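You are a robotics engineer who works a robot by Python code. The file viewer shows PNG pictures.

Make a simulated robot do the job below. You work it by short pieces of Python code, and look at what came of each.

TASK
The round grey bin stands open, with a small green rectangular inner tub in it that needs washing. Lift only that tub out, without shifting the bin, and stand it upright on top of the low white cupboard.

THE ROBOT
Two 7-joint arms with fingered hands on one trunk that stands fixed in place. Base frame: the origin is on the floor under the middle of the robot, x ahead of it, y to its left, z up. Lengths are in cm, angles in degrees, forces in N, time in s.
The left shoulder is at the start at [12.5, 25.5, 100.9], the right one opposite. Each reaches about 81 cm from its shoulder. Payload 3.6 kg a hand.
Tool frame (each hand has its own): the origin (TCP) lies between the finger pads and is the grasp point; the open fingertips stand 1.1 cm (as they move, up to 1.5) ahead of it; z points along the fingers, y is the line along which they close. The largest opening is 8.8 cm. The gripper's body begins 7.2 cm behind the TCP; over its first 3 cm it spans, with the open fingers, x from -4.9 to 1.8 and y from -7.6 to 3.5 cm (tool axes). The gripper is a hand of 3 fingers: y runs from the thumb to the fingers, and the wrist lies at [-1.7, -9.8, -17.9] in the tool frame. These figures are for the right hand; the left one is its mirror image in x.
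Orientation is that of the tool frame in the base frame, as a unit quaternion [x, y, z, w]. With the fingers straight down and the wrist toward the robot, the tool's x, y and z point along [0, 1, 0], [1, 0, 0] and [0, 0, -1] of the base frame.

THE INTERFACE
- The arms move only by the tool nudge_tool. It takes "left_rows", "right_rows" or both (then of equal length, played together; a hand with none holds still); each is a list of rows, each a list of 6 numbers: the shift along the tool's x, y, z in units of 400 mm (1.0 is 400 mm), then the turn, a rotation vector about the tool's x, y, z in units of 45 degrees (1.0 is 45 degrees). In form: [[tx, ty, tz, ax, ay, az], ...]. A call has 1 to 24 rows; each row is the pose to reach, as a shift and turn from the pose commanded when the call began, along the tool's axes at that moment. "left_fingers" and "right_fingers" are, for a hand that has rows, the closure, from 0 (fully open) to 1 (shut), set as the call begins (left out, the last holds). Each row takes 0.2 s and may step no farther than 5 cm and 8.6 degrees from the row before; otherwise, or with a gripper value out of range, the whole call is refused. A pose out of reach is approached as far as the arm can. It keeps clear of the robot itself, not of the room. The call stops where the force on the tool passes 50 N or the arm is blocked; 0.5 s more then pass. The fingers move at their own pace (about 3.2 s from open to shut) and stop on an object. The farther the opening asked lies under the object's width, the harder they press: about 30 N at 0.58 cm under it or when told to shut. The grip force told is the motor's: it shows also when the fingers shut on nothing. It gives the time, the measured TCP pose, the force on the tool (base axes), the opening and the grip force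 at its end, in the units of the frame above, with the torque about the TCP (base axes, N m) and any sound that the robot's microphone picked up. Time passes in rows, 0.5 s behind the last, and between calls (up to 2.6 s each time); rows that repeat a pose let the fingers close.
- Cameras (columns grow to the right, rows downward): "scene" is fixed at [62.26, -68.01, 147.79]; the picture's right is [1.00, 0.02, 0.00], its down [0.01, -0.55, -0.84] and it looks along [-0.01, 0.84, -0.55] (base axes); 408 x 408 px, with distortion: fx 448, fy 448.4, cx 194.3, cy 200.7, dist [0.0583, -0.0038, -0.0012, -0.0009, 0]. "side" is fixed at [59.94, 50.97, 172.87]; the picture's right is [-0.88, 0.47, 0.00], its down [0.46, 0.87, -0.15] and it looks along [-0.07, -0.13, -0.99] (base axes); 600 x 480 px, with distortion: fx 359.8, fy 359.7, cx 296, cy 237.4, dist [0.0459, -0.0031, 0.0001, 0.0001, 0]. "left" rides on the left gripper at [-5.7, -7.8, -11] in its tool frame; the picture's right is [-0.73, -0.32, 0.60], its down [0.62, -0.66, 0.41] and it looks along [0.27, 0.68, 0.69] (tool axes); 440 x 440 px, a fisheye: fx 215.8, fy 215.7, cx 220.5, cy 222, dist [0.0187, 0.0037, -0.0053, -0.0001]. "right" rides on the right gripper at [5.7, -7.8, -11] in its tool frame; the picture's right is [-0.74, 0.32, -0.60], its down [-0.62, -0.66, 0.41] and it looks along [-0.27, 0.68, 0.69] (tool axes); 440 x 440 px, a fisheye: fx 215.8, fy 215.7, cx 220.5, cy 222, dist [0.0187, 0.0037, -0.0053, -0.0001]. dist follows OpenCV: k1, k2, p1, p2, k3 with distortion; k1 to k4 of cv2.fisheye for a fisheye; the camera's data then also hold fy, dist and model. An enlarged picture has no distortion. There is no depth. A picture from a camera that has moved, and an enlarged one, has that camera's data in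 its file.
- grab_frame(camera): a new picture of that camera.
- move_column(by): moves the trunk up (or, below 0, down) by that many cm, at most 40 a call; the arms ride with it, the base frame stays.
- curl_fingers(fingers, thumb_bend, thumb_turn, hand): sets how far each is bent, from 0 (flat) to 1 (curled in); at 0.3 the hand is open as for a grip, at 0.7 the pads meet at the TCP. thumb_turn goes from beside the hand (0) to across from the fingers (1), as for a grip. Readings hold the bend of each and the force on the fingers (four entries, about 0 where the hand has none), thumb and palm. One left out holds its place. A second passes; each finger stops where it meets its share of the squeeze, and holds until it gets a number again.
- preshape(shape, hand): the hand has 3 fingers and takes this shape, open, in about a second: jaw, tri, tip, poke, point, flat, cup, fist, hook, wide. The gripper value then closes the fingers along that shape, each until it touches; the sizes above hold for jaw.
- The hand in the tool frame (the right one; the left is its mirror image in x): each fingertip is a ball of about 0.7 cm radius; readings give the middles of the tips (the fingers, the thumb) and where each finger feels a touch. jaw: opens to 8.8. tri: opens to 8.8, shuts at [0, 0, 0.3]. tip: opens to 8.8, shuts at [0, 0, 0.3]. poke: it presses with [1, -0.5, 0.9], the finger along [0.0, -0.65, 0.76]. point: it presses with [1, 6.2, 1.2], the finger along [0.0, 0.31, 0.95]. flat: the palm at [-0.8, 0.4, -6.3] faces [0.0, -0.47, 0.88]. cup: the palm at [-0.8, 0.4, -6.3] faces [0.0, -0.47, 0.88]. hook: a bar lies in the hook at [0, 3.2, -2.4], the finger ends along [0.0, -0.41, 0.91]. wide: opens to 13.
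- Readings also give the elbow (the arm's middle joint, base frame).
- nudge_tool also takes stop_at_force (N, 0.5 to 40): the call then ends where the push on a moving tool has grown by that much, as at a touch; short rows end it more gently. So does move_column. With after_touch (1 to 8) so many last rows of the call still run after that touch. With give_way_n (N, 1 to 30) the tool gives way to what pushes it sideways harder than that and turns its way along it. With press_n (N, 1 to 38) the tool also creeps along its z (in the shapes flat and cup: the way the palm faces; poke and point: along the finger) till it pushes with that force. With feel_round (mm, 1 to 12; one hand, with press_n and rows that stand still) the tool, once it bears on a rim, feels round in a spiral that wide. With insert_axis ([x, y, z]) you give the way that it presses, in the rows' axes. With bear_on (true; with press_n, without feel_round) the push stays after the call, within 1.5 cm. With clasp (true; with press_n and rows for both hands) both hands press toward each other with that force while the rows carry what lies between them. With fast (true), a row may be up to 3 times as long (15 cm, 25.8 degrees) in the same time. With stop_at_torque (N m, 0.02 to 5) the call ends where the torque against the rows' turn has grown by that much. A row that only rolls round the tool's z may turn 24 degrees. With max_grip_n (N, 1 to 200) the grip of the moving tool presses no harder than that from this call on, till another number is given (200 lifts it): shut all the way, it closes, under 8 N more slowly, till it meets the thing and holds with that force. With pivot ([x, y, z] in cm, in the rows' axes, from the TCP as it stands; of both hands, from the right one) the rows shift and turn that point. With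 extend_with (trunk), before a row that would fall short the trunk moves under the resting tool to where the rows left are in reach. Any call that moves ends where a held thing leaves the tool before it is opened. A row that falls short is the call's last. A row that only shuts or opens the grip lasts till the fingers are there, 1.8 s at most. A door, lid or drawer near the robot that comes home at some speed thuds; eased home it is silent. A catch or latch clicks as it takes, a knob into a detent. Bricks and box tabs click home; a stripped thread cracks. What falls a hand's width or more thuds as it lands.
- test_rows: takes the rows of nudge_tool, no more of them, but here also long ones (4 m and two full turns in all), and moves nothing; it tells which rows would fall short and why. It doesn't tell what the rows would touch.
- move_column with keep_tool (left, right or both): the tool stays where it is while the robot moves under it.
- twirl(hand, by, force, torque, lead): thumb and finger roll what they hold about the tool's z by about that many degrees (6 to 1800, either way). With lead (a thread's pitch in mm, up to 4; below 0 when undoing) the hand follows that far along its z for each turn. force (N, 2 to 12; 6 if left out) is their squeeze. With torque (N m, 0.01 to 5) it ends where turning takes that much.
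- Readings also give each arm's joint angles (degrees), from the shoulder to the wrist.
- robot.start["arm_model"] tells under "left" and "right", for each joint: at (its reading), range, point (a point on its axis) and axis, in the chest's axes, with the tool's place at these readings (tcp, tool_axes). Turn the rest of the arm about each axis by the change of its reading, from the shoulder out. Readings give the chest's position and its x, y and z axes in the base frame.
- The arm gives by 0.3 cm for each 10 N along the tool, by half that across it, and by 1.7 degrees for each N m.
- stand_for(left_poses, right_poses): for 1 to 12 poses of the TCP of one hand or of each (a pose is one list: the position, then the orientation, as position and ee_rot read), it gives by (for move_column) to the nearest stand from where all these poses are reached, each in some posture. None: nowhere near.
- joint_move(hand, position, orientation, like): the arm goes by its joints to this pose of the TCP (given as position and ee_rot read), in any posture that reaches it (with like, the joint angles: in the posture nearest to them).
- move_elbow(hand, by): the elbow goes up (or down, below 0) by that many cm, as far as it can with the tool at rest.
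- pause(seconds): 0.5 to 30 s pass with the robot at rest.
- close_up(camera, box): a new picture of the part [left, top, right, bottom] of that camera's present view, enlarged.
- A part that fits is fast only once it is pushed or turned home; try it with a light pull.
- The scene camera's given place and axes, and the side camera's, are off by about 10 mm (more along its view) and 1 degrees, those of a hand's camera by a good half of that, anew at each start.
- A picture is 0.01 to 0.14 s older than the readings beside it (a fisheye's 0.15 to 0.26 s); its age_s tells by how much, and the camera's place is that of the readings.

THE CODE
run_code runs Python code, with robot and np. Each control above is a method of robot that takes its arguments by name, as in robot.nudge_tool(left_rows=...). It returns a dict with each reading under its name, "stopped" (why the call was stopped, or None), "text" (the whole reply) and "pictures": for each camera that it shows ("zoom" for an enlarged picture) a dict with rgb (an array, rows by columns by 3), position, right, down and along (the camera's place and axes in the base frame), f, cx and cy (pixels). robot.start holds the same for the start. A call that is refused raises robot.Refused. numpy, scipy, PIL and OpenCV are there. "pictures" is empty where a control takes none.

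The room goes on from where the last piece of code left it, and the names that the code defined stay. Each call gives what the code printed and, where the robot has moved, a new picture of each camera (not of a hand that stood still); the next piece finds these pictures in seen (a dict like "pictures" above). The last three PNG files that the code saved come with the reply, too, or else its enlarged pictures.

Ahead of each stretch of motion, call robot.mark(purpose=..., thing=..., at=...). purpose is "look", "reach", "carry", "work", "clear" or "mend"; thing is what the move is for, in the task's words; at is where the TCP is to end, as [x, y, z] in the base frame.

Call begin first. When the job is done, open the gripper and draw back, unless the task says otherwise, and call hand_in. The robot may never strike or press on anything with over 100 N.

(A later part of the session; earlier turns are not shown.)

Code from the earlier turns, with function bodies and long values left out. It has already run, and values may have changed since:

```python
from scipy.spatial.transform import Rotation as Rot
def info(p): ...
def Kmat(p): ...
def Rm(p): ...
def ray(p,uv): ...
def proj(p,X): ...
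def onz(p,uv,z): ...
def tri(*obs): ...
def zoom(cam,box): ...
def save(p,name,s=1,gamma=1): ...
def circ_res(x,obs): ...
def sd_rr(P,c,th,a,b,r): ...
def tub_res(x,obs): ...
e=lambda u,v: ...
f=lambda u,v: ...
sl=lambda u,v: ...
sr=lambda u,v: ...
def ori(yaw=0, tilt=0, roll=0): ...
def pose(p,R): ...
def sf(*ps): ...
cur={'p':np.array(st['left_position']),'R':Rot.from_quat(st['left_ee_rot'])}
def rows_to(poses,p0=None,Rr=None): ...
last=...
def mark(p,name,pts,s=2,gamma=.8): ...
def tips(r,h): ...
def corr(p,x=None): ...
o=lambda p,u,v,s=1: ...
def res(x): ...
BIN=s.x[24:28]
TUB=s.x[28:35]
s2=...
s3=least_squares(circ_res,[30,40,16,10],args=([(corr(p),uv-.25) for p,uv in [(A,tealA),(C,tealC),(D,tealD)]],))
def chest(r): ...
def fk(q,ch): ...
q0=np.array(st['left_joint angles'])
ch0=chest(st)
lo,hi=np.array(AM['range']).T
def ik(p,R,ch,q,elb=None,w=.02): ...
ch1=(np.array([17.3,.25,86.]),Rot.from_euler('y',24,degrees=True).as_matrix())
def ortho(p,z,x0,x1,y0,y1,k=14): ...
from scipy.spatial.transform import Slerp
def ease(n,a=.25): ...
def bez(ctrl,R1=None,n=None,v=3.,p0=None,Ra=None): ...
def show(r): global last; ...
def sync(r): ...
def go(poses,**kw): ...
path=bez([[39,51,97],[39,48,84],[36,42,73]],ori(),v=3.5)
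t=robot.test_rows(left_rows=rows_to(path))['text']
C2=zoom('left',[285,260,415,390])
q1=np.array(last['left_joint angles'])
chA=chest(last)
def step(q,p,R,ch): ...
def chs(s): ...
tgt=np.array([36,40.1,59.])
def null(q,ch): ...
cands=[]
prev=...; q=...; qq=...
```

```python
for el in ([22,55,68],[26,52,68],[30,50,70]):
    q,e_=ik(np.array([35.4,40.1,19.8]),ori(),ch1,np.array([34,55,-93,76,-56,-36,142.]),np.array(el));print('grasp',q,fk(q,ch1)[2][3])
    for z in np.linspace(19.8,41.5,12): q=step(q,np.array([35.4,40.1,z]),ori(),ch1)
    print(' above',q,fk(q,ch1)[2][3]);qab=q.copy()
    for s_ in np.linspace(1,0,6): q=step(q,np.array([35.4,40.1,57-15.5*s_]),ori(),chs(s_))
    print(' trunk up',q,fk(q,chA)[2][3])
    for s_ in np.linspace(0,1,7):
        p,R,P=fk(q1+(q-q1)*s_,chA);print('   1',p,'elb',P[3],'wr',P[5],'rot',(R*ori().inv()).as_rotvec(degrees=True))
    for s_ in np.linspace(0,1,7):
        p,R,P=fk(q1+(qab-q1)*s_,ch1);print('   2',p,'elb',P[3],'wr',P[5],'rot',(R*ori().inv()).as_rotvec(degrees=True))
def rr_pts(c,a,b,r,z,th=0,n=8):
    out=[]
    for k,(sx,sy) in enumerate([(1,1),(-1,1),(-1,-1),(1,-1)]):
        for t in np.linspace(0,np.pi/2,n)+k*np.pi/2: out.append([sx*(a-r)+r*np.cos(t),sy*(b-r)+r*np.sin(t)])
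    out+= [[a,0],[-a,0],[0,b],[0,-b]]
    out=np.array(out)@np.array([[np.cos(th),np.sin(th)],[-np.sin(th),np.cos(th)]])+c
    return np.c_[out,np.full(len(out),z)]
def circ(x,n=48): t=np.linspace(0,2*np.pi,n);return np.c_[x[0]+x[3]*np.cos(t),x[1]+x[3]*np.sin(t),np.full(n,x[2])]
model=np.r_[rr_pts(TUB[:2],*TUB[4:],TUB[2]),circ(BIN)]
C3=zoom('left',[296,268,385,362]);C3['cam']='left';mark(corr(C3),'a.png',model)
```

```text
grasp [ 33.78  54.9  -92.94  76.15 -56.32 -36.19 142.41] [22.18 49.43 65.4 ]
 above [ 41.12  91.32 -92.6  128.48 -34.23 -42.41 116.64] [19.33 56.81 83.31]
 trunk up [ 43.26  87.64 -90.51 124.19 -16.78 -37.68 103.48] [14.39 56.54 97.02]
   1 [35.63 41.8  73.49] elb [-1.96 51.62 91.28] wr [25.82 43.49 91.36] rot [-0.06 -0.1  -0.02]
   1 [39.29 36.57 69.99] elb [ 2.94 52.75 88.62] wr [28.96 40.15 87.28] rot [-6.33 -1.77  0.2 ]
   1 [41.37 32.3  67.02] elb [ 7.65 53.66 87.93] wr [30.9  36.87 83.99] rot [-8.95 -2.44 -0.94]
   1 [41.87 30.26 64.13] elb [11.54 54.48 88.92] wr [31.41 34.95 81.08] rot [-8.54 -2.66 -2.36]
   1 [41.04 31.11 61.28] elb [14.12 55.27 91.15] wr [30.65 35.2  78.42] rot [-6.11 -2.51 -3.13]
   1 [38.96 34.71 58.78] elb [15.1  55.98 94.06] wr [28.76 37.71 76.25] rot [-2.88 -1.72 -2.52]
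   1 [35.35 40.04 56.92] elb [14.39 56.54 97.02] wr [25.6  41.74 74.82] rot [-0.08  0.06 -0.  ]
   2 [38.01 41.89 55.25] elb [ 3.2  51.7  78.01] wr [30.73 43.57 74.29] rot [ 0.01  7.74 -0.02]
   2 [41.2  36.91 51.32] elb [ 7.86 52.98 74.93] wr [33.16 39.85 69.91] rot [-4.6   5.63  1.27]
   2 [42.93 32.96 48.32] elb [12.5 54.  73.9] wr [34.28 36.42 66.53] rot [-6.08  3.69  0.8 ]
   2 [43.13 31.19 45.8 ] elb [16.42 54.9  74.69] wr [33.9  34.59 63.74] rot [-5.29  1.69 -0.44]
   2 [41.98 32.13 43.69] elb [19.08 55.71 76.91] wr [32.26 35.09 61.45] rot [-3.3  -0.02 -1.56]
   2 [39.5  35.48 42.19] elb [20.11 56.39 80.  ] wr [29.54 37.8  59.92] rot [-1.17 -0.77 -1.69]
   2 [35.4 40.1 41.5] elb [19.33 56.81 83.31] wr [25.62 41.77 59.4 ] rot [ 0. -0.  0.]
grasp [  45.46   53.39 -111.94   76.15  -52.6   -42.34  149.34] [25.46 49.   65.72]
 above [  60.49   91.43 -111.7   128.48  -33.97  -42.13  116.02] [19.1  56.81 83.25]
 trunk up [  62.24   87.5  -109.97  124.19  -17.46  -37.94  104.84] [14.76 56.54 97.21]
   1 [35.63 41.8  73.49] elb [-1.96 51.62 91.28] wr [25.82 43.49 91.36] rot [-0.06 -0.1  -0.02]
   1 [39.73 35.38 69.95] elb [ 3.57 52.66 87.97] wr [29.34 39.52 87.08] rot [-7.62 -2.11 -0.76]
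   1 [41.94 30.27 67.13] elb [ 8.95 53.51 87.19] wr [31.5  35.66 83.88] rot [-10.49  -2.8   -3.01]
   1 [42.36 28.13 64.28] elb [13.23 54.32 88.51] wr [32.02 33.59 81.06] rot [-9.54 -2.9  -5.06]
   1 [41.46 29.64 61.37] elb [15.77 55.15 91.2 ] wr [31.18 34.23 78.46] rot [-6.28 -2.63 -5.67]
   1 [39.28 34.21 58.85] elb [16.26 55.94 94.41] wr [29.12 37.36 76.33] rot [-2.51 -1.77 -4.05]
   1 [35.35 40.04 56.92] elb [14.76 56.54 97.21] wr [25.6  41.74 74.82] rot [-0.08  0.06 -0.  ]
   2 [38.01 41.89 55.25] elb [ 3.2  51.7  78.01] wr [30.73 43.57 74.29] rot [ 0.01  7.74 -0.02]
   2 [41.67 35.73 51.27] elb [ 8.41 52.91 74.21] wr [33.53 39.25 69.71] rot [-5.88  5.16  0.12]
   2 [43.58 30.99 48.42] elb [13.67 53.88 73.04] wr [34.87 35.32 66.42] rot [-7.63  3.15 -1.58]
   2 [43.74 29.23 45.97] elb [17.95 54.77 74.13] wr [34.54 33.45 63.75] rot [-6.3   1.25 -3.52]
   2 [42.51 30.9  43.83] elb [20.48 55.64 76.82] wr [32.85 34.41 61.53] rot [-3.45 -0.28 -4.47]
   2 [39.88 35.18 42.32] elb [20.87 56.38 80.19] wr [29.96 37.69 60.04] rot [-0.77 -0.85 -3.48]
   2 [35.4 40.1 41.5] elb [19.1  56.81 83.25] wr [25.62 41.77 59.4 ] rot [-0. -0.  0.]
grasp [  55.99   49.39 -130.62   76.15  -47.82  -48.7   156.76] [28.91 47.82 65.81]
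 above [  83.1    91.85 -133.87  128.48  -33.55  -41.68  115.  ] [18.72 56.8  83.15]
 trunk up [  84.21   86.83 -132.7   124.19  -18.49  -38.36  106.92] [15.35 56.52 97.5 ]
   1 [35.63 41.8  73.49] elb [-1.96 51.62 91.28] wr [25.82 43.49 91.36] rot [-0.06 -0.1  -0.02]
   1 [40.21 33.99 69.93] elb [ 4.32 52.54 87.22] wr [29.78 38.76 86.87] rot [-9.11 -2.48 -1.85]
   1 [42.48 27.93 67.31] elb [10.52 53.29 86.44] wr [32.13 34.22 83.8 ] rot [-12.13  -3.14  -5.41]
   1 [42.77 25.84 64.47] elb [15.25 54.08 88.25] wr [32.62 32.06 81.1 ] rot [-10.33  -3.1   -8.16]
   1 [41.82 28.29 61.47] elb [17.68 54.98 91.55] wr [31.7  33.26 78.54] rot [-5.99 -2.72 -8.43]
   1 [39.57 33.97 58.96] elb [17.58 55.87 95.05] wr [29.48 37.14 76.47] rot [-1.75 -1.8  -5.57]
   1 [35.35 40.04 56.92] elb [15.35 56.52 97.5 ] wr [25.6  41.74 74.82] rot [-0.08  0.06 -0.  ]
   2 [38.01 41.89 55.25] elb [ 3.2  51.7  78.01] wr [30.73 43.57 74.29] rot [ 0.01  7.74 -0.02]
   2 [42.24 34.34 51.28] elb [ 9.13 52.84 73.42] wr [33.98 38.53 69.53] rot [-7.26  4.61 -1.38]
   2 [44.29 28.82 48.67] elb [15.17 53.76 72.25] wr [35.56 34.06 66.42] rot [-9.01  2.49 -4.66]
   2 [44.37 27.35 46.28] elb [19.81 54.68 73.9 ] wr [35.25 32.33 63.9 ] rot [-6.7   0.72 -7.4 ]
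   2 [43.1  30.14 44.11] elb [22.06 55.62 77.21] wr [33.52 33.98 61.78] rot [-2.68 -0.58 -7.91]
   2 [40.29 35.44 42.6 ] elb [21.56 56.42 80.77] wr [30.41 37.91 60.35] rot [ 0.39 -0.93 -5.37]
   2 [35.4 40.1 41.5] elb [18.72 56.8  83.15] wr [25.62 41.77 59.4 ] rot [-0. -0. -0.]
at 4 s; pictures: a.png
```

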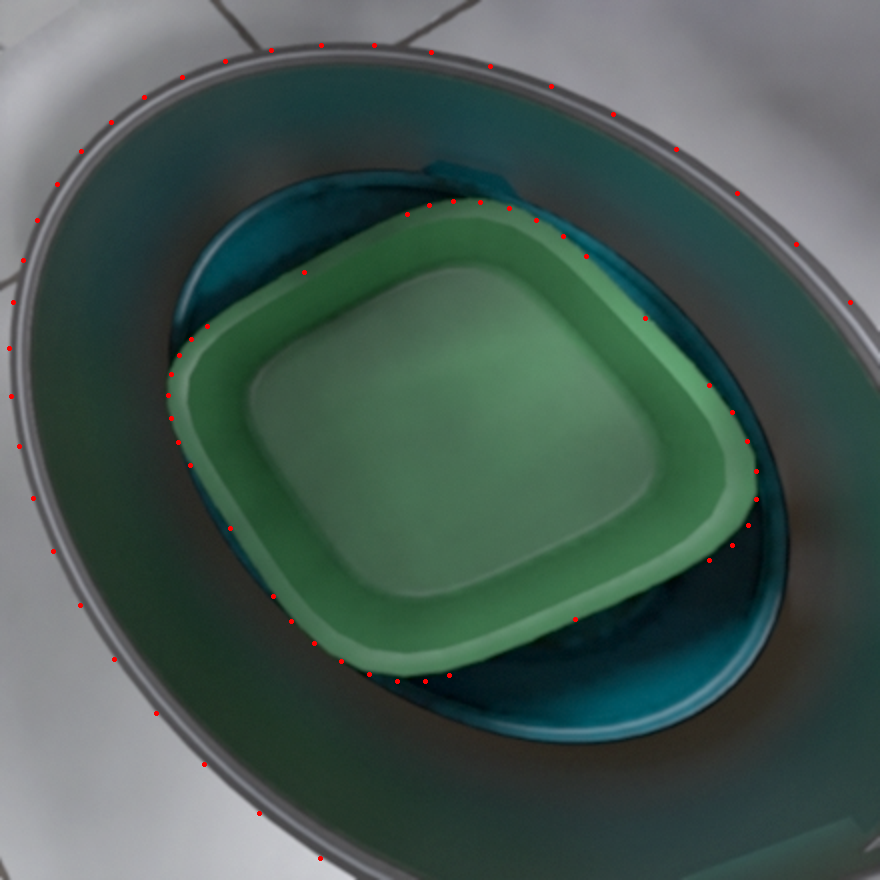

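```python
robot.mark(purpose='reach',thing='green inner tub',at=[35.4,40.1,19.8])
r=robot.move_column(by=-15.3);show(r);sync(r)
```

```text
stopped: None
time_s: 6.5
left_position: [36.94, 41.89, 53.74]
left_ee_rot: [0.704, 0.703, -0.068, -0.066]
left_force: [-0.1, -0.3, 0.9]
left_ft_torque: [-0.02, 0.03, 0.02]
left_width: 4.52
left_grasp_force: 0.0
left_shape: jaw
left_bend: [0.5, 0.49, 1.0]
left_finger forces: [0.0, 0.1, 0.0, 0.0, 0.1, 0.0]
left_fingertips: [[-1.0, 2.94, 0.39], [1.07, 2.98, 0.45], [0.04, -2.95, 0.18]]
left_joint angles: [-39.4, 46.4, 47.4, 144.2, 52.0, -63.1, 19.0]
left_elbow: [2.13, 49.36, 75.57]
right_position: [40.89, 6.24, 90.09]
right_force: [0.5, 0.6, 0.7]
trunk travel left (down, up): [-0.2, 75.5]
chest position: [18.53, 0.13, 85.99]
chest axes: [[0.881, -0.0007, -0.473], [0.0, 1.0, -0.0014], [0.473, 0.0012, 0.881]]
the left hand was carried 1.1 cm aside
at 7 s; pictures: scene, right, left, side
```

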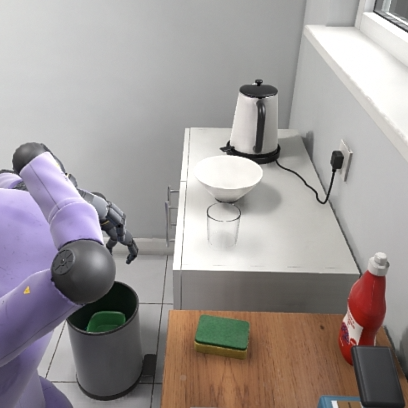

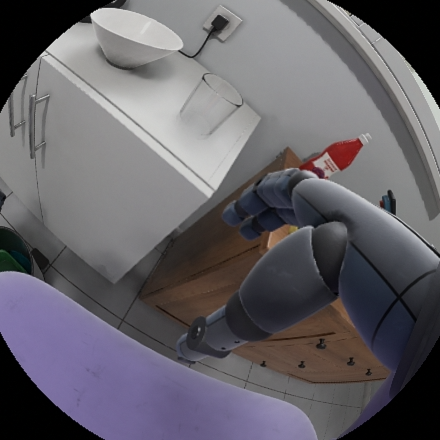

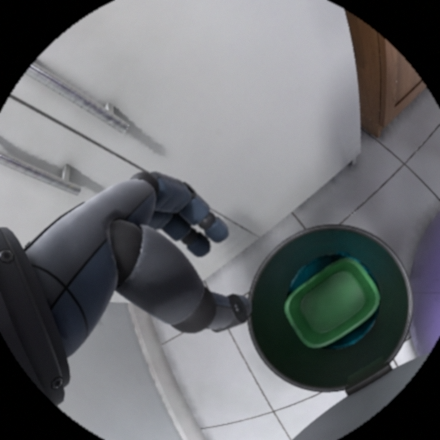

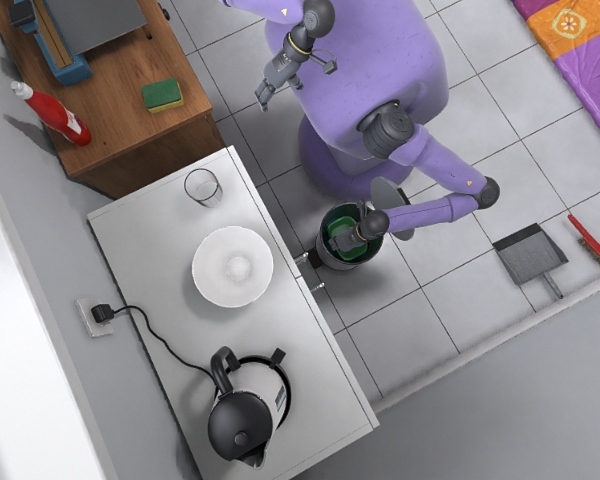

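```python
C4=zoom('left',[275,245,392,358]);C4['cam']='left'
model2=np.r_[model,rr_pts(s2.x[:2],*s2.x[4:],s2.x[2]),circ(s3.x)]
mark(corr(C4),'a.png',model2)
ch1=chest(last);q2=np.array(last['left_joint angles'])
Rg=ori(0,-3);pg=np.array([35.3,40.1,19.8])
for el in ([24,55,68],[28,52,68]):
    q,e_=ik(pg,Rg,ch1,np.array([34,55,-93,76,-56,-36,142.]),np.array(el));print('grasp',q,fk(q,ch1)[2][3])
    for z in np.linspace(19.8,38,10):
        q=step(q,np.array([35.3,40.1,z]),Rg,ch1);print('  ',round(z,1),q,fk(q,ch1)[2][3])
    qab=q.copy()
    for s_ in np.linspace(0,1,9):
        p,R,P=fk(q2+(qab-q2)*s_,ch1);print('   2',p,'elb',P[3],'wr',P[5],'rot',(R*ori().inv()).as_rotvec(degrees=True))
save(zoom('side',[260,60,520,290]),'b.png',1.7)
```

```text
grasp [ 40.43  56.23 -97.09  78.25 -52.07 -35.75 140.61] [23.88 49.75 65.88]
   19.8 [ 40.43  56.23 -97.09  78.25 -52.07 -35.75 140.61] [23.88 49.75 65.88]
   21.8 [ 41.34  59.93 -97.44  84.5  -49.12 -37.03 136.88] [23.79 50.98 67.51]
   23.8 [ 42.28  63.47 -97.78  90.3  -46.61 -38.17 133.65] [23.67 52.05 69.13]
   25.9 [ 43.22  66.89 -98.08  95.72 -44.41 -39.15 130.77] [23.5  52.99 70.76]
   27.9 [ 44.16  70.25 -98.32 100.84 -42.43 -39.98 128.14] [23.27 53.81 72.39]
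   29.9 [ 45.08  73.56 -98.47 105.69 -40.59 -40.64 125.69] [22.98 54.53 74.03]
   31.9 [ 45.97  76.85 -98.53 110.32 -38.85 -41.12 123.39] [22.63 55.15 75.69]
   34.0 [ 46.84  80.15 -98.49 114.74 -37.15 -41.43 121.2 ] [22.22 55.67 77.36]
   36.0 [ 47.67  83.47 -98.32 118.98 -35.46 -41.57 119.09] [21.75 56.09 79.06]
   38.0 [ 48.45  86.83 -98.01 123.04 -33.72 -41.51 117.05] [21.22 56.42 80.78]
   2 [36.84 41.89 54.03] elb [ 2.31 49.51 75.77] wr [30.55 43.58 73.42] rot [-0.04 10.68 -0.02]
   2 [40.07 37.81 50.71] elb [ 6.12 50.72 73.  ] wr [33.05 40.64 69.72] rot [-4.38  8.77  1.75]
   2 [42.36 34.04 48.02] elb [10.05 51.76 71.47] wr [34.78 37.49 66.71] rot [-6.6   7.19  2.21]
   2 [43.58 31.23 45.69] elb [13.78 52.69 71.1 ] wr [35.49 34.87 64.13] rot [-7.04  5.58  1.79]
   2 [43.77 29.9  43.55] elb [17.01 53.57 71.79] wr [35.19 33.4  61.79] rot [-6.2   3.93  0.87]
   2 [43.05 30.31 41.57] elb [19.51 54.41 73.35] wr [34.05 33.46 59.67] rot [-4.61  2.46 -0.18]
   2 [41.47 32.42 39.87] elb [21.11 55.2  75.55] wr [32.22 35.11 57.92] rot [-2.74  1.56 -0.96]
   2 [38.95 35.9  38.65] elb [21.7  55.89 78.13] wr [29.73 38.08 56.78] rot [-1.06  1.64 -1.06]
   2 [35.3 40.1 38. ] elb [21.22 56.42 80.78] wr [26.47 41.77 56.38] rot [0. 3. 0.]
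grasp [  52.67   54.09 -116.72   78.25  -49.17  -41.84  148.57] [27.3  49.17 66.15]
   19.8 [  52.67   54.09 -116.72   78.25  -49.17  -41.84  148.57] [27.3  49.17 66.15]
   21.8 [  54.53   57.79 -117.16   84.5   -47.33  -42.77  144.86] [27.2  50.44 67.81]
   23.8 [  56.36   61.38 -117.61   90.3   -45.71  -43.48  141.44] [26.97 51.57 69.45]
   25.9 [  58.17   64.89 -118.03   95.72  -44.22  -43.98  138.2 ] [26.62 52.58 71.09]
   27.9 [  59.95   68.39 -118.4   100.84  -42.79  -44.25  135.05] [26.15 53.48 72.73]
   29.9 [  61.71   71.89 -118.7   105.69  -41.37  -44.3   131.93] [25.55 54.28 74.37]
   31.9 [  63.43   75.42 -118.9   110.32  -39.88  -44.12  128.79] [24.82 54.98 76.01]
   34.0 [  65.11   79.02 -118.96  114.74  -38.25  -43.71  125.56] [23.96 55.57 77.65]
   36.0 [  66.71   82.69 -118.84  118.98  -36.43  -43.08  122.2 ] [22.96 56.05 79.29]
   38.0 [  68.19   86.45 -118.48  123.04  -34.32  -42.24  118.67] [21.83 56.41 80.91]
   2 [36.84 41.89 54.03] elb [ 2.31 49.51 75.77] wr [30.55 43.58 73.42] rot [-0.04 10.68 -0.02]
   2 [40.52 36.72 50.59] elb [ 6.61 50.63 72.3 ] wr [33.41 40.07 69.48] rot [-5.65  8.41  0.95]
   2 [43.06 32.   48.  ] elb [11.14 51.59 70.44] wr [35.4  36.31 66.48] rot [-8.48  6.74  0.43]
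   2 [44.29 28.66 45.79] elb [15.4  52.47 70.1 ] wr [36.19 33.28 64.01] rot [-8.9   5.19 -0.84]
   2 [44.38 27.34 43.66] elb [18.99 53.35 71.05] wr [35.86 31.76 61.73] rot [-7.57  3.63 -2.24]
   2 [43.56 28.29 41.62] elb [21.57 54.23 73.01] wr [34.65 32.15 59.63] rot [-5.26  2.25 -3.27]
   2 [41.92 31.27 39.89] elb [22.94 55.09 75.59] wr [32.74 34.37 57.91] rot [-2.74  1.45 -3.48]
   2 [39.26 35.56 38.67] elb [23.01 55.85 78.37] wr [30.07 37.88 56.81] rot [-0.74  1.61 -2.48]
   2 [35.3 40.1 38. ] elb [21.83 56.41 80.91] wr [26.47 41.77 56.38] rot [-0.  3.  0.]
at 7 s; pictures: a.png, b.png
```

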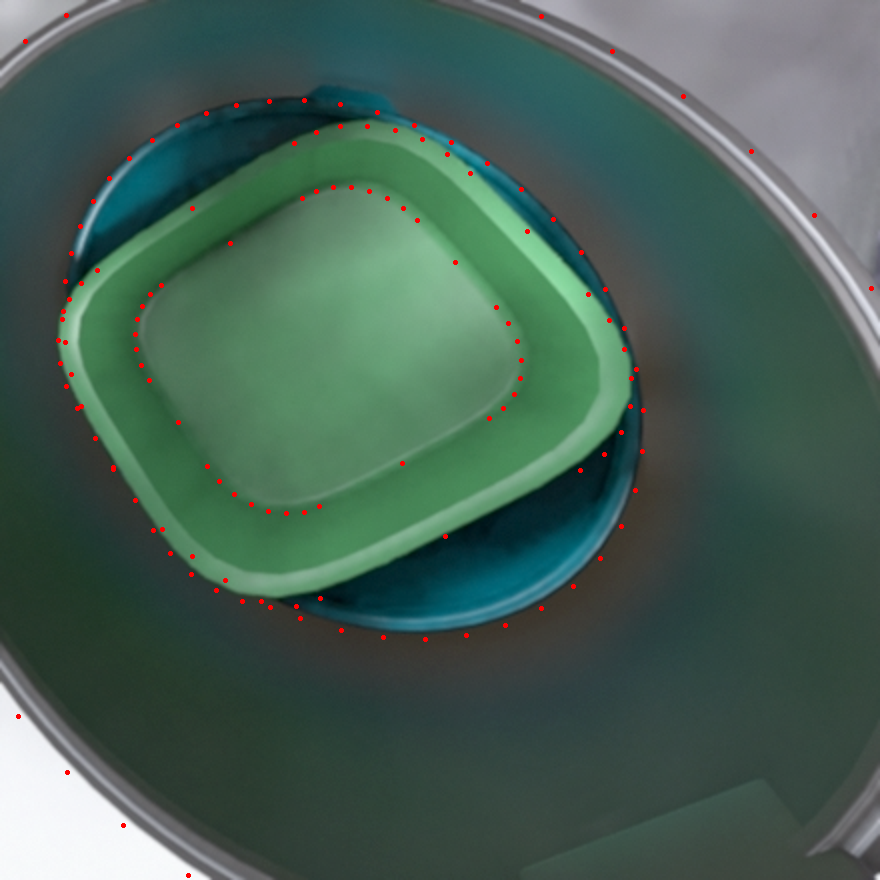

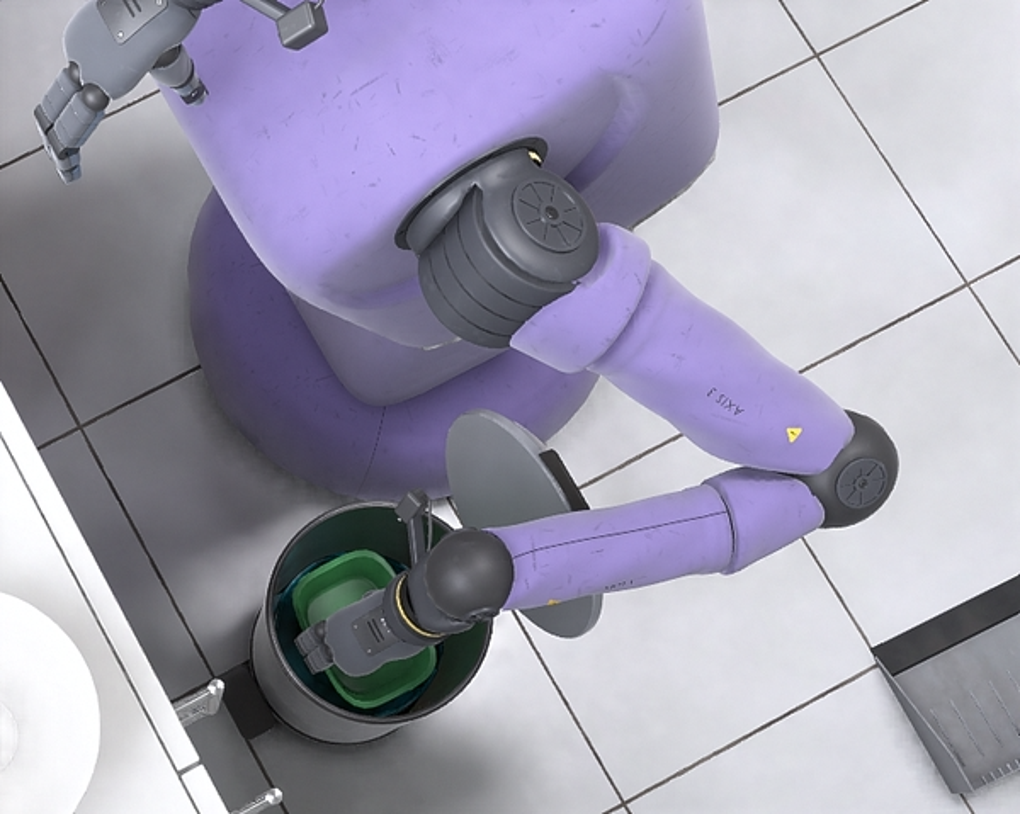

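```python
pa=np.array([35.4,40.0,38.5])
ql,e_=ik(pa,Rg,ch1,np.array([54,87,-104,124,-33.5,-41.8,117]));print(ql,e_)
robot.mark(purpose='reach',thing='green inner tub',at=[35.4,40.0,19.8])
r=robot.joint_move(hand='left',position=pa.tolist(),orientation=Rg.as_quat().tolist(),like=ql.tolist());show(r);sync(r)
```

```text
[  54.41   87.48 -103.65  124.08  -33.04  -41.71  116.55] 3.532476773164388e-05
stopped: None
time_s: 11.8
left_position: [35.36, 40.02, 38.48]
left_ee_rot: [0.706, 0.708, -0.018, -0.017]
left_force: [0.5, -0.2, -1.0]
left_ft_torque: [-0.04, 0.0, 0.01]
left_width: 4.52
left_grasp_force: 0.1
left_shape: jaw
left_bend: [0.5, 0.49, 1.0]
left_finger forces: [0.0, 0.0, 0.0, 0.0, 0.1, 0.1]
left_fingertips: [[-1.0, 2.94, 0.39], [1.07, 2.98, 0.45], [0.04, -2.95, 0.18]]
left_joint angles: [47.2, 87.9, -96.6, 124.8, -33.5, -42.2, 116.5]
left_elbow: [20.91, 56.43, 81.22]
right_position: [40.87, 6.24, 89.75]
right_force: [0.3, 0.2, -0.6]
trunk travel left (down, up): [-0.2, 75.5]
chest position: [18.58, 0.14, 85.97]
chest axes: [[0.8807, -0.0007, -0.4737], [0.0, 1.0, -0.0015], [0.4737, 0.0013, 0.8807]]
at 12 s; pictures: scene, left, side
```

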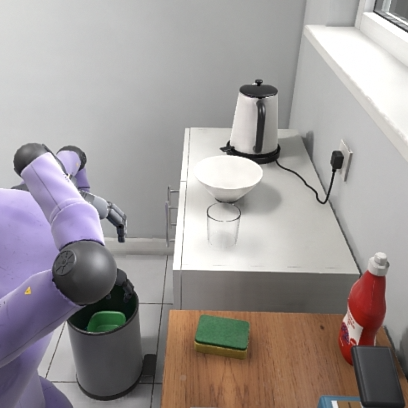

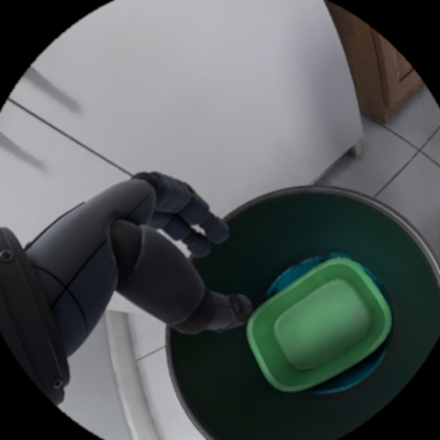

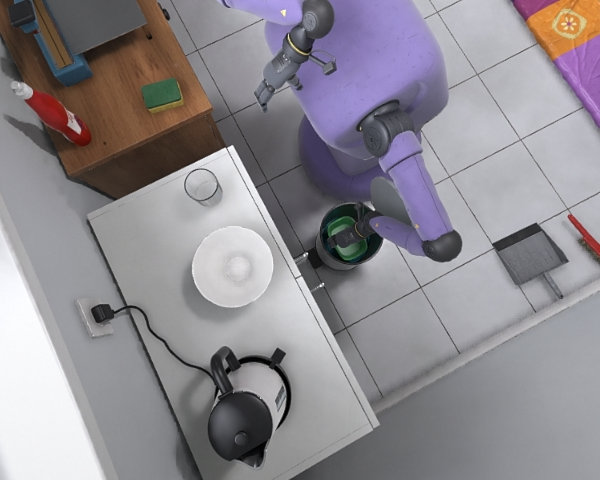

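```python
L5=dict(seen['left']);L5['cam']='left'
C5=zoom('left',[238,245,400,400]);C5['cam']='left'
mark(corr(L5),'a.png',np.r_[model2,tips(last,'left'),[pg]],2.4,.6)
mark(corr(C5),'b.png',np.r_[model2,[pg]],2.4,.7)
A5=zoom('side',[300,170,460,290]);A5['cam']='side'
mark(corr(A5),'c.png',np.r_[model,tips(last,'left')],1.7,.6)
```

```text
at 12 s; pictures: a.png, b.png, c.png
```

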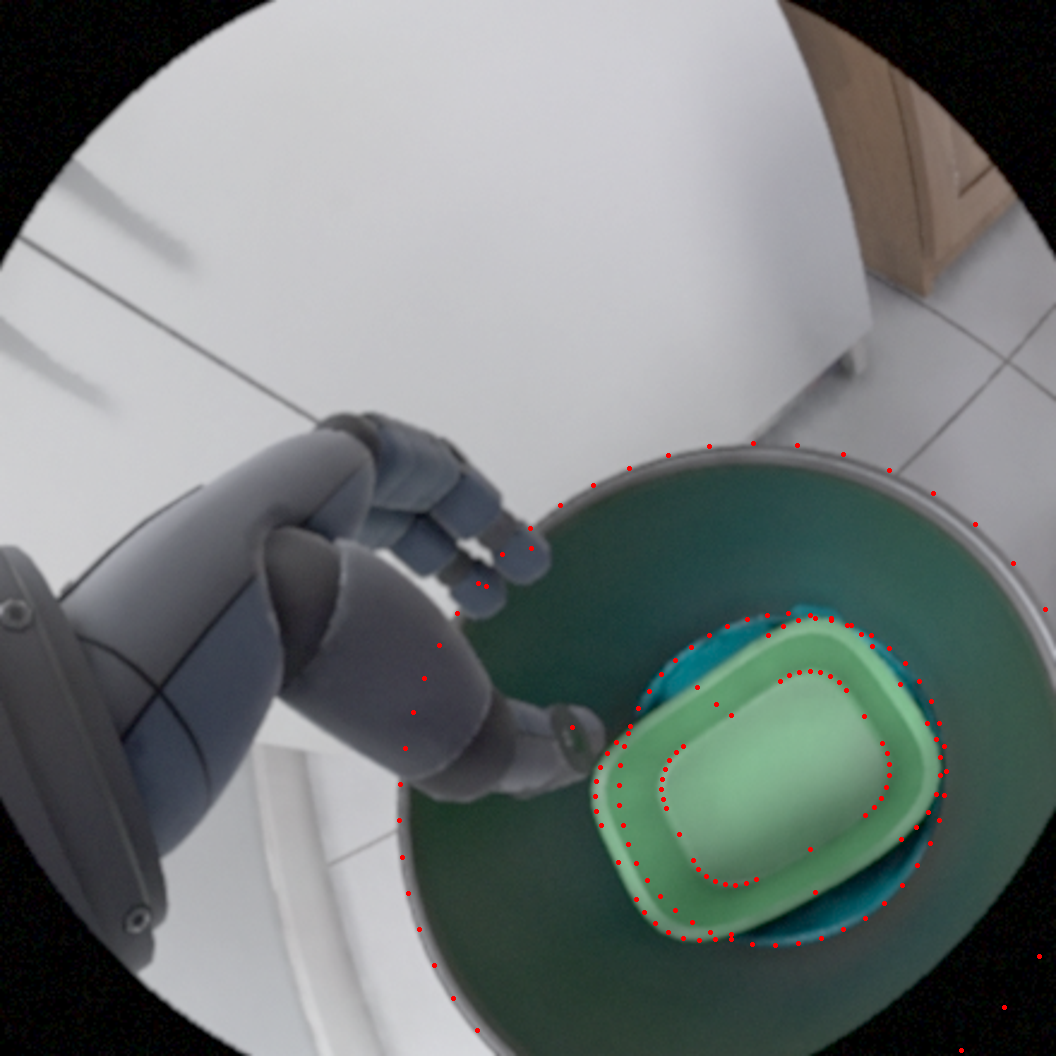

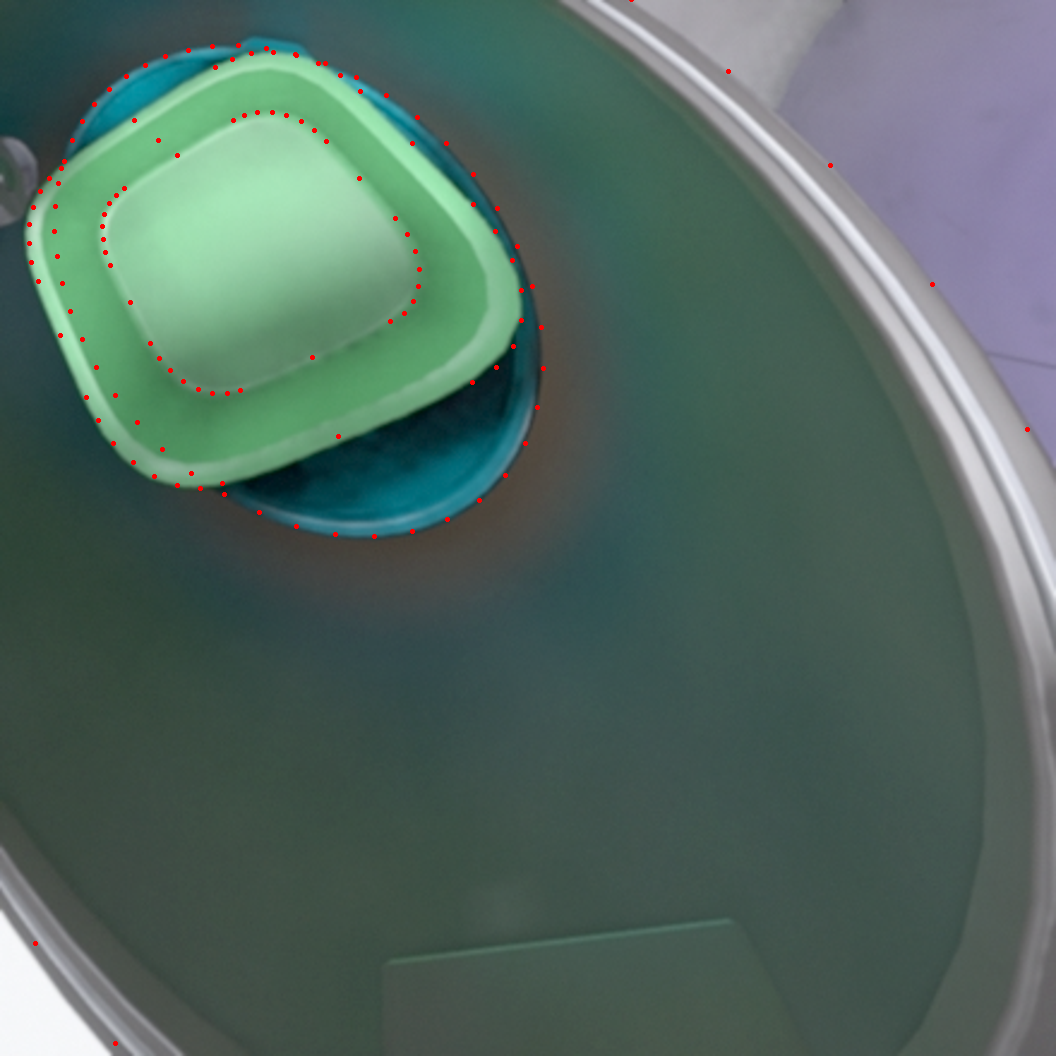

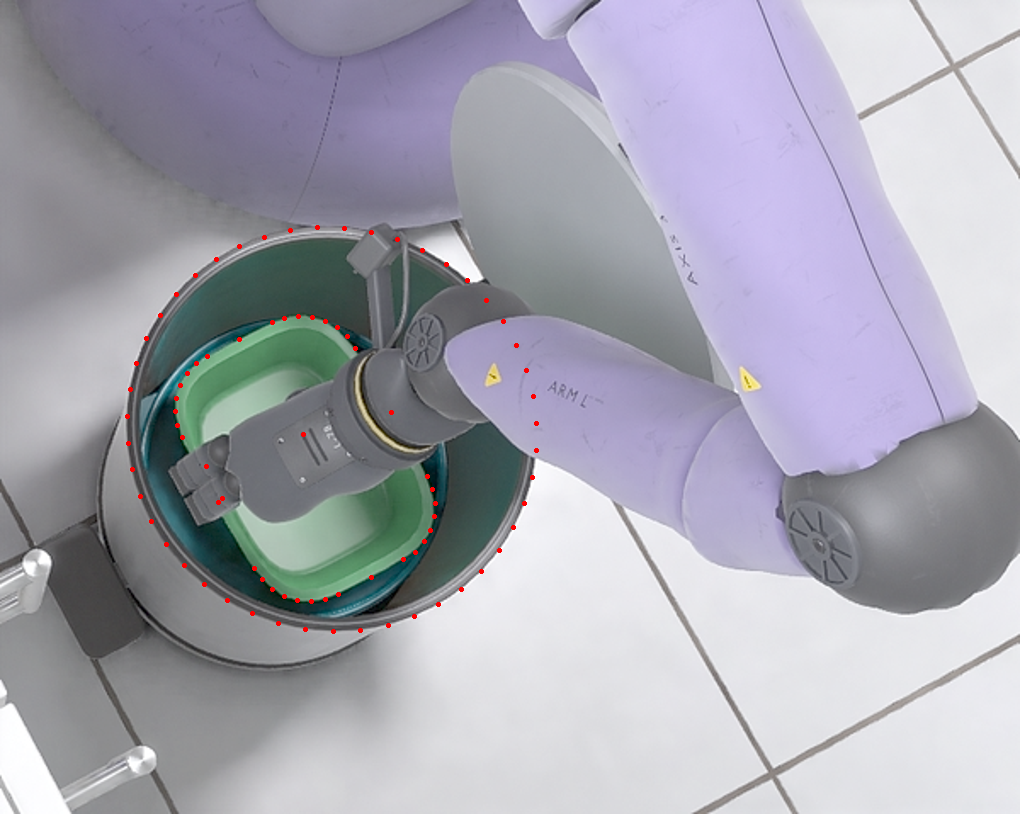

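```python
cur['p'],cur['R']=pa.copy(),Rg
pg=np.array([35.4,40.05,19.8])
robot.mark(purpose='reach',thing='green inner tub',at=pg.tolist())
print(robot.test_rows(left_rows=rows_to(bez([pg],v=2)))['text'])
r=go(bez([[35.3,40.05,26]],v=2))
if r['stopped'] is None and r['left_elbow'][0]>21 and np.linalg.norm(r['left_force'])<3:
    r=go(bez([pg],v=1),stop_at_force=4)
```

```text
every row is in reach
left fingertips at the last pose, as now bent (base frame): [[38.4, 39.0, 19.2], [38.4, 41.0, 19.2], [32.4, 40.0, 19.8]]
stopped: None
time_s: 14.0
left_position: [35.32, 40.05, 26.13]
left_ee_rot: [0.706, 0.708, -0.018, -0.017]
left_force: [0.3, -0.2, -0.3]
left_ft_torque: [0.02, 0.01, -0.01]
left_width: 4.52
left_grasp_force: 0.0
left_shape: jaw
left_bend: [0.5, 0.49, 1.0]
left_finger forces: [0.0, 0.0, 0.1, 0.0, 0.0, 0.0]
left_fingertips: [[-1.0, 2.94, 0.39], [1.07, 2.98, 0.45], [0.04, -2.95, 0.18]]
left_joint angles: [44.3, 67.8, -99.5, 97.5, -44.2, -40.4, 130.7]
left_elbow: [23.55, 53.55, 71.08]
right_position: [40.87, 6.24, 89.76]
right_force: [0.6, 0.4, -0.2]
left joints allow a turn about the tool's z of: [30.0, -290.0]
trunk travel left (down, up): [-0.2, 75.5]
chest position: [18.64, 0.08, 85.86]
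chest axes: [[0.8798, -0.0007, -0.4754], [0.0, 1.0, -0.0014], [0.4754, 0.0013, 0.8798]]
stopped: None
time_s: 17.2
left_position: [35.35, 40.09, 19.76]
left_ee_rot: [0.706, 0.708, -0.018, -0.017]
left_force: [-0.6, -0.6, -0.2]
left_ft_torque: [0.01, -0.01, 0.0]
left_width: 4.52
left_grasp_force: 0.1
left_shape: jaw
left_bend: [0.5, 0.49, 1.0]
left_finger forces: [0.0, 0.0, 0.0, 0.0, 0.0, 0.0]
left_fingertips: [[-1.0, 2.94, 0.39], [1.07, 2.98, 0.45], [0.04, -2.95, 0.18]]
left_joint angles: [41.8, 56.7, -99.2, 79.7, -51.3, -37.3, 140.7]
left_elbow: [24.33, 50.19, 65.91]
right_position: [40.87, 6.24, 89.76]
right_force: [0.3, 0.3, 0.2]
left joints allow a turn about the tool's z of: [40.0, -260.0]
trunk travel left (down, up): [-0.2, 75.5]
chest position: [18.64, 0.08, 85.86]
chest axes: [[0.8798, -0.0007, -0.4754], [0.0, 1.0, -0.0014], [0.4754, 0.0012, 0.8798]]
at 17 s; pictures: scene, left, side
```

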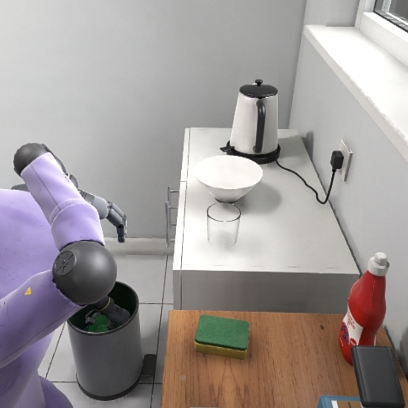

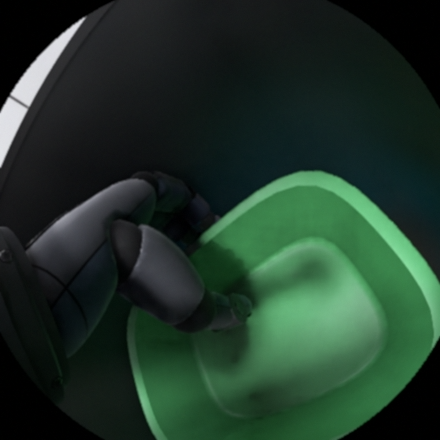

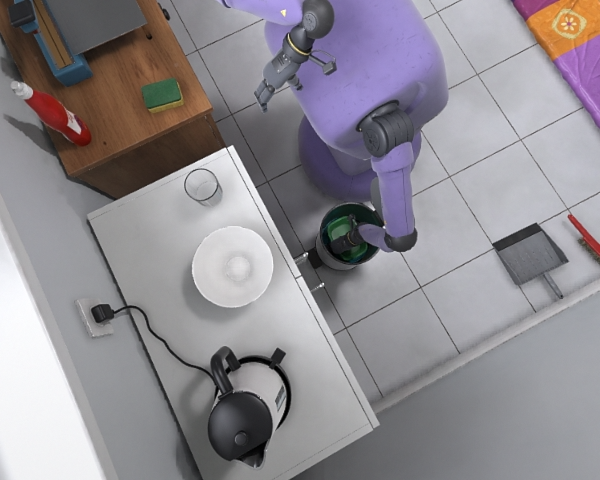

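```python
L6=dict(seen['left']);L6['cam']='left'
mark(corr(L6),'a.png',np.r_[model2,tips(last,'left')],2.2,.6)
robot.mark(purpose='reach',thing='green inner tub',at=pg.tolist())
r=go([(cur['p'],cur['R'])]*3,left_fingers=1.)
L7=robot.grab_frame(camera='left')['pictures']['left'];L7['cam']='left'
mark(corr(L7),'b.png',np.r_[model2,tips(last,'left')],2.2,.6)
```

```text
stopped: None
time_s: 19.7
left_position: [35.36, 40.1, 19.76]
left_ee_rot: [0.706, 0.708, -0.018, -0.017]
left_force: [-0.7, -0.2, 0.3]
left_mean force: [0.14, -0.05, 0.09]
left_ft_torque: [0.02, 0.0, -0.02]
left_width: 0.03
left_grasp_force: 29.8
left_shape: jaw
left_bend: [0.72, 0.68, 1.0]
left_finger forces: [14.7, 13.2, 0.1, 0.1, 27.9, 0.0]
left_fingertips: [[-1.03, 0.33, 0.27], [1.02, 0.34, 0.38], [-0.05, -0.84, 0.17]]
left_touch: [[-0.86, 0.01, 0.26], [1.05, -0.15, 0.31], [0.06, -0.42, 0.18]]
left_joint angles: [41.8, 56.7, -99.2, 79.7, -51.3, -37.4, 140.7]
left_elbow: [24.33, 50.19, 65.91]
right_position: [40.87, 6.24, 89.76]
right_force: [0.9, 0.6, -0.1]
left joints allow a turn about the tool's z of: [40.0, -260.0]
trunk travel left (down, up): [-0.2, 75.5]
chest position: [18.64, 0.08, 85.86]
chest axes: [[0.8798, -0.0007, -0.4754], [0.0, 1.0, -0.0014], [0.4754, 0.0012, 0.8798]]
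at 20 s; pictures: scene, left, side, a.png, b.png
```

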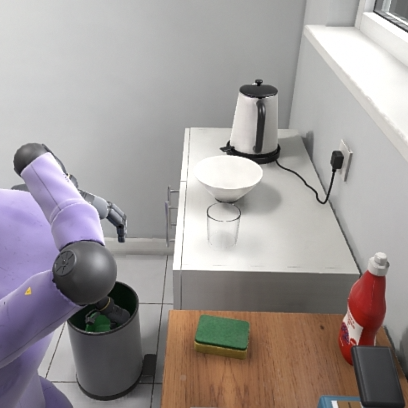

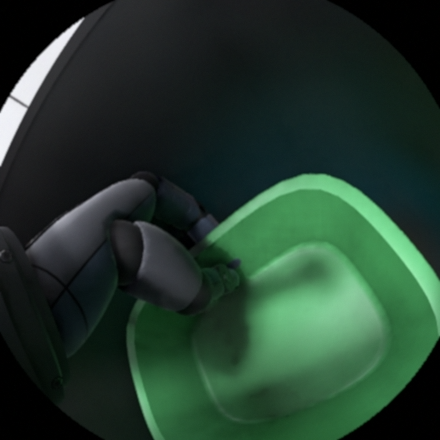

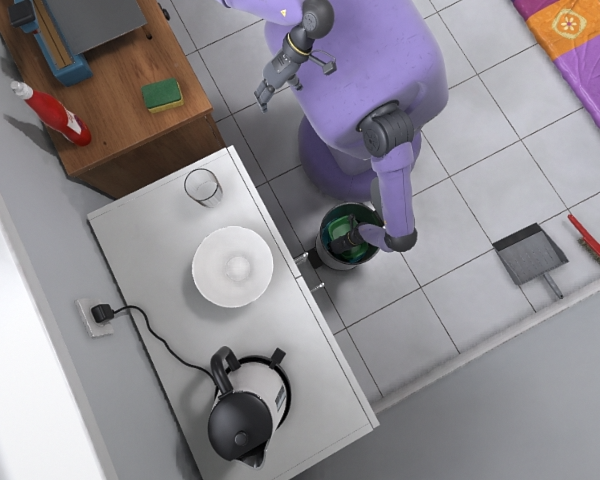

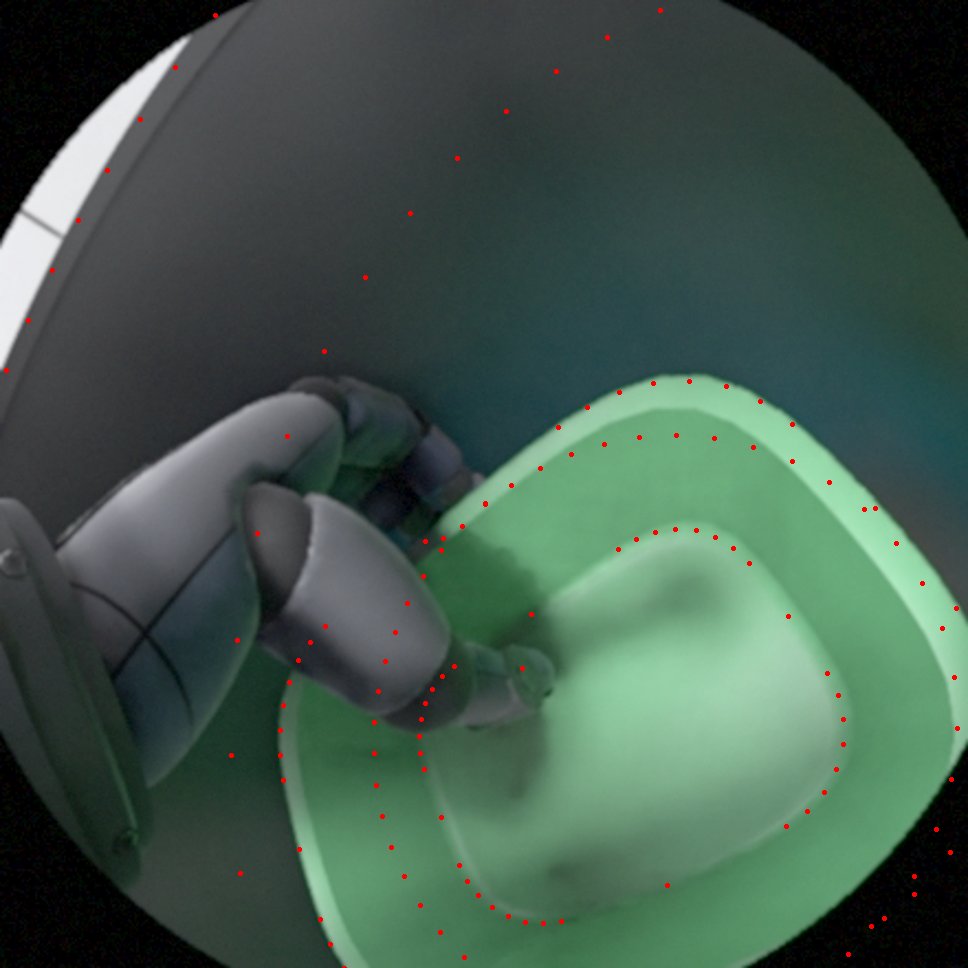

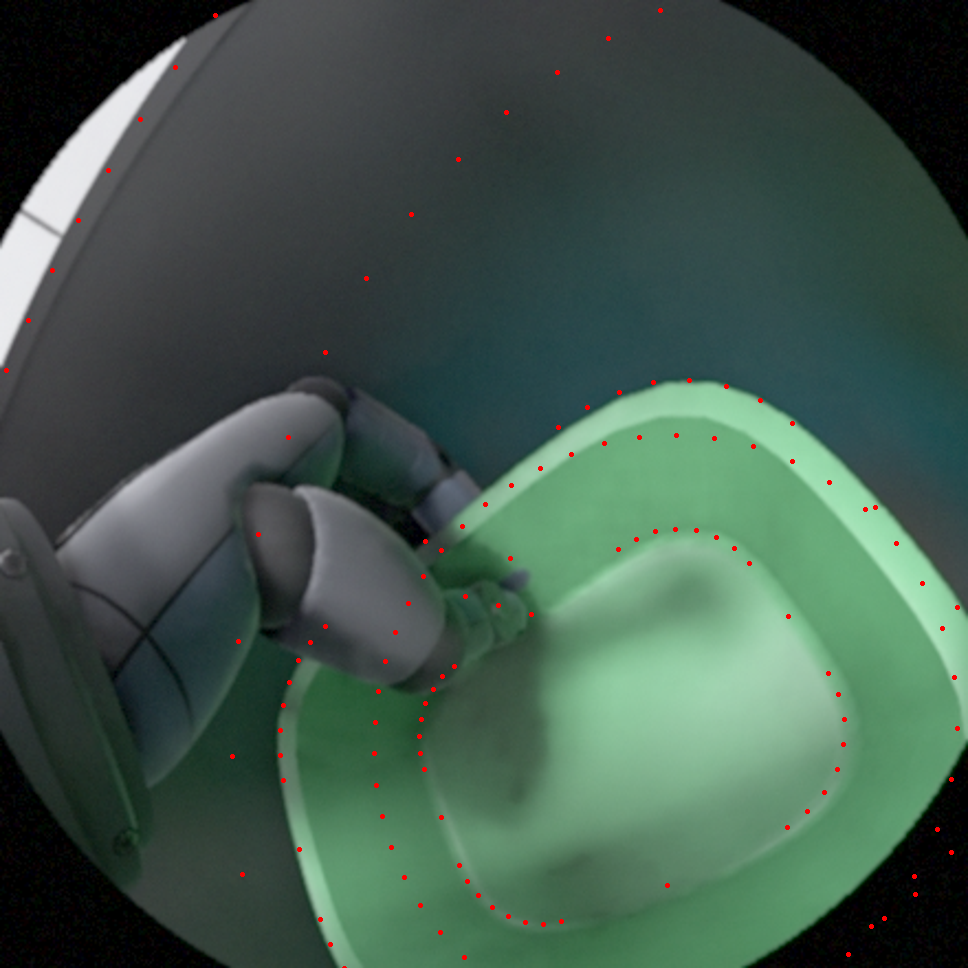

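```python
robot.mark(purpose='carry',thing='green inner tub',at=[86.5,20,83.3])
path=bez([[35.6,40.1,30],[35.6,40.1,38],[36.5,40.2,42]],v=1.7)
print(len(path),robot.test_rows(left_rows=rows_to(path))['text'])
r=go(path)
```

```text
18 every row is in reach
left fingertips at the last pose, as now bent (base frame): [[36.8, 39.2, 41.7], [36.8, 41.2, 41.7], [35.6, 40.1, 41.8]]
stopped: None
time_s: 23.7
left_position: [36.38, 40.17, 42.0]
left_ee_rot: [0.706, 0.708, -0.018, -0.017]
left_force: [-0.7, 0.1, -1.1]
left_ft_torque: [0.02, -0.02, 0.03]
left_width: 0.03
left_grasp_force: 29.8
left_shape: jaw
left_bend: [0.72, 0.68, 1.0]
left_finger forces: [14.7, 13.3, 0.1, 0.1, 27.7, 0.1]
left_fingertips: [[-1.03, 0.33, 0.27], [1.02, 0.34, 0.38], [-0.05, -0.84, 0.17]]
left_touch: [[-0.93, -0.16, 0.31], [0.98, -0.15, 0.29], [0.06, -0.39, 0.19]]
left_joint angles: [47.8, 93.8, -93.0, 131.0, -27.7, -40.7, 111.6]
left_elbow: [20.17, 56.67, 83.99]
right_position: [40.88, 6.24, 89.76]
right_force: [0.2, -0.4, -0.1]
left joints allow a turn about the tool's z of: [290.0, -120.0]
trunk travel left (down, up): [-0.2, 75.5]
chest position: [18.64, 0.09, 85.86]
chest axes: [[0.8798, -0.0007, -0.4754], [0.0, 1.0, -0.0015], [0.4754, 0.0014, 0.8798]]
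at 24 s; pictures: scene, left, side
```

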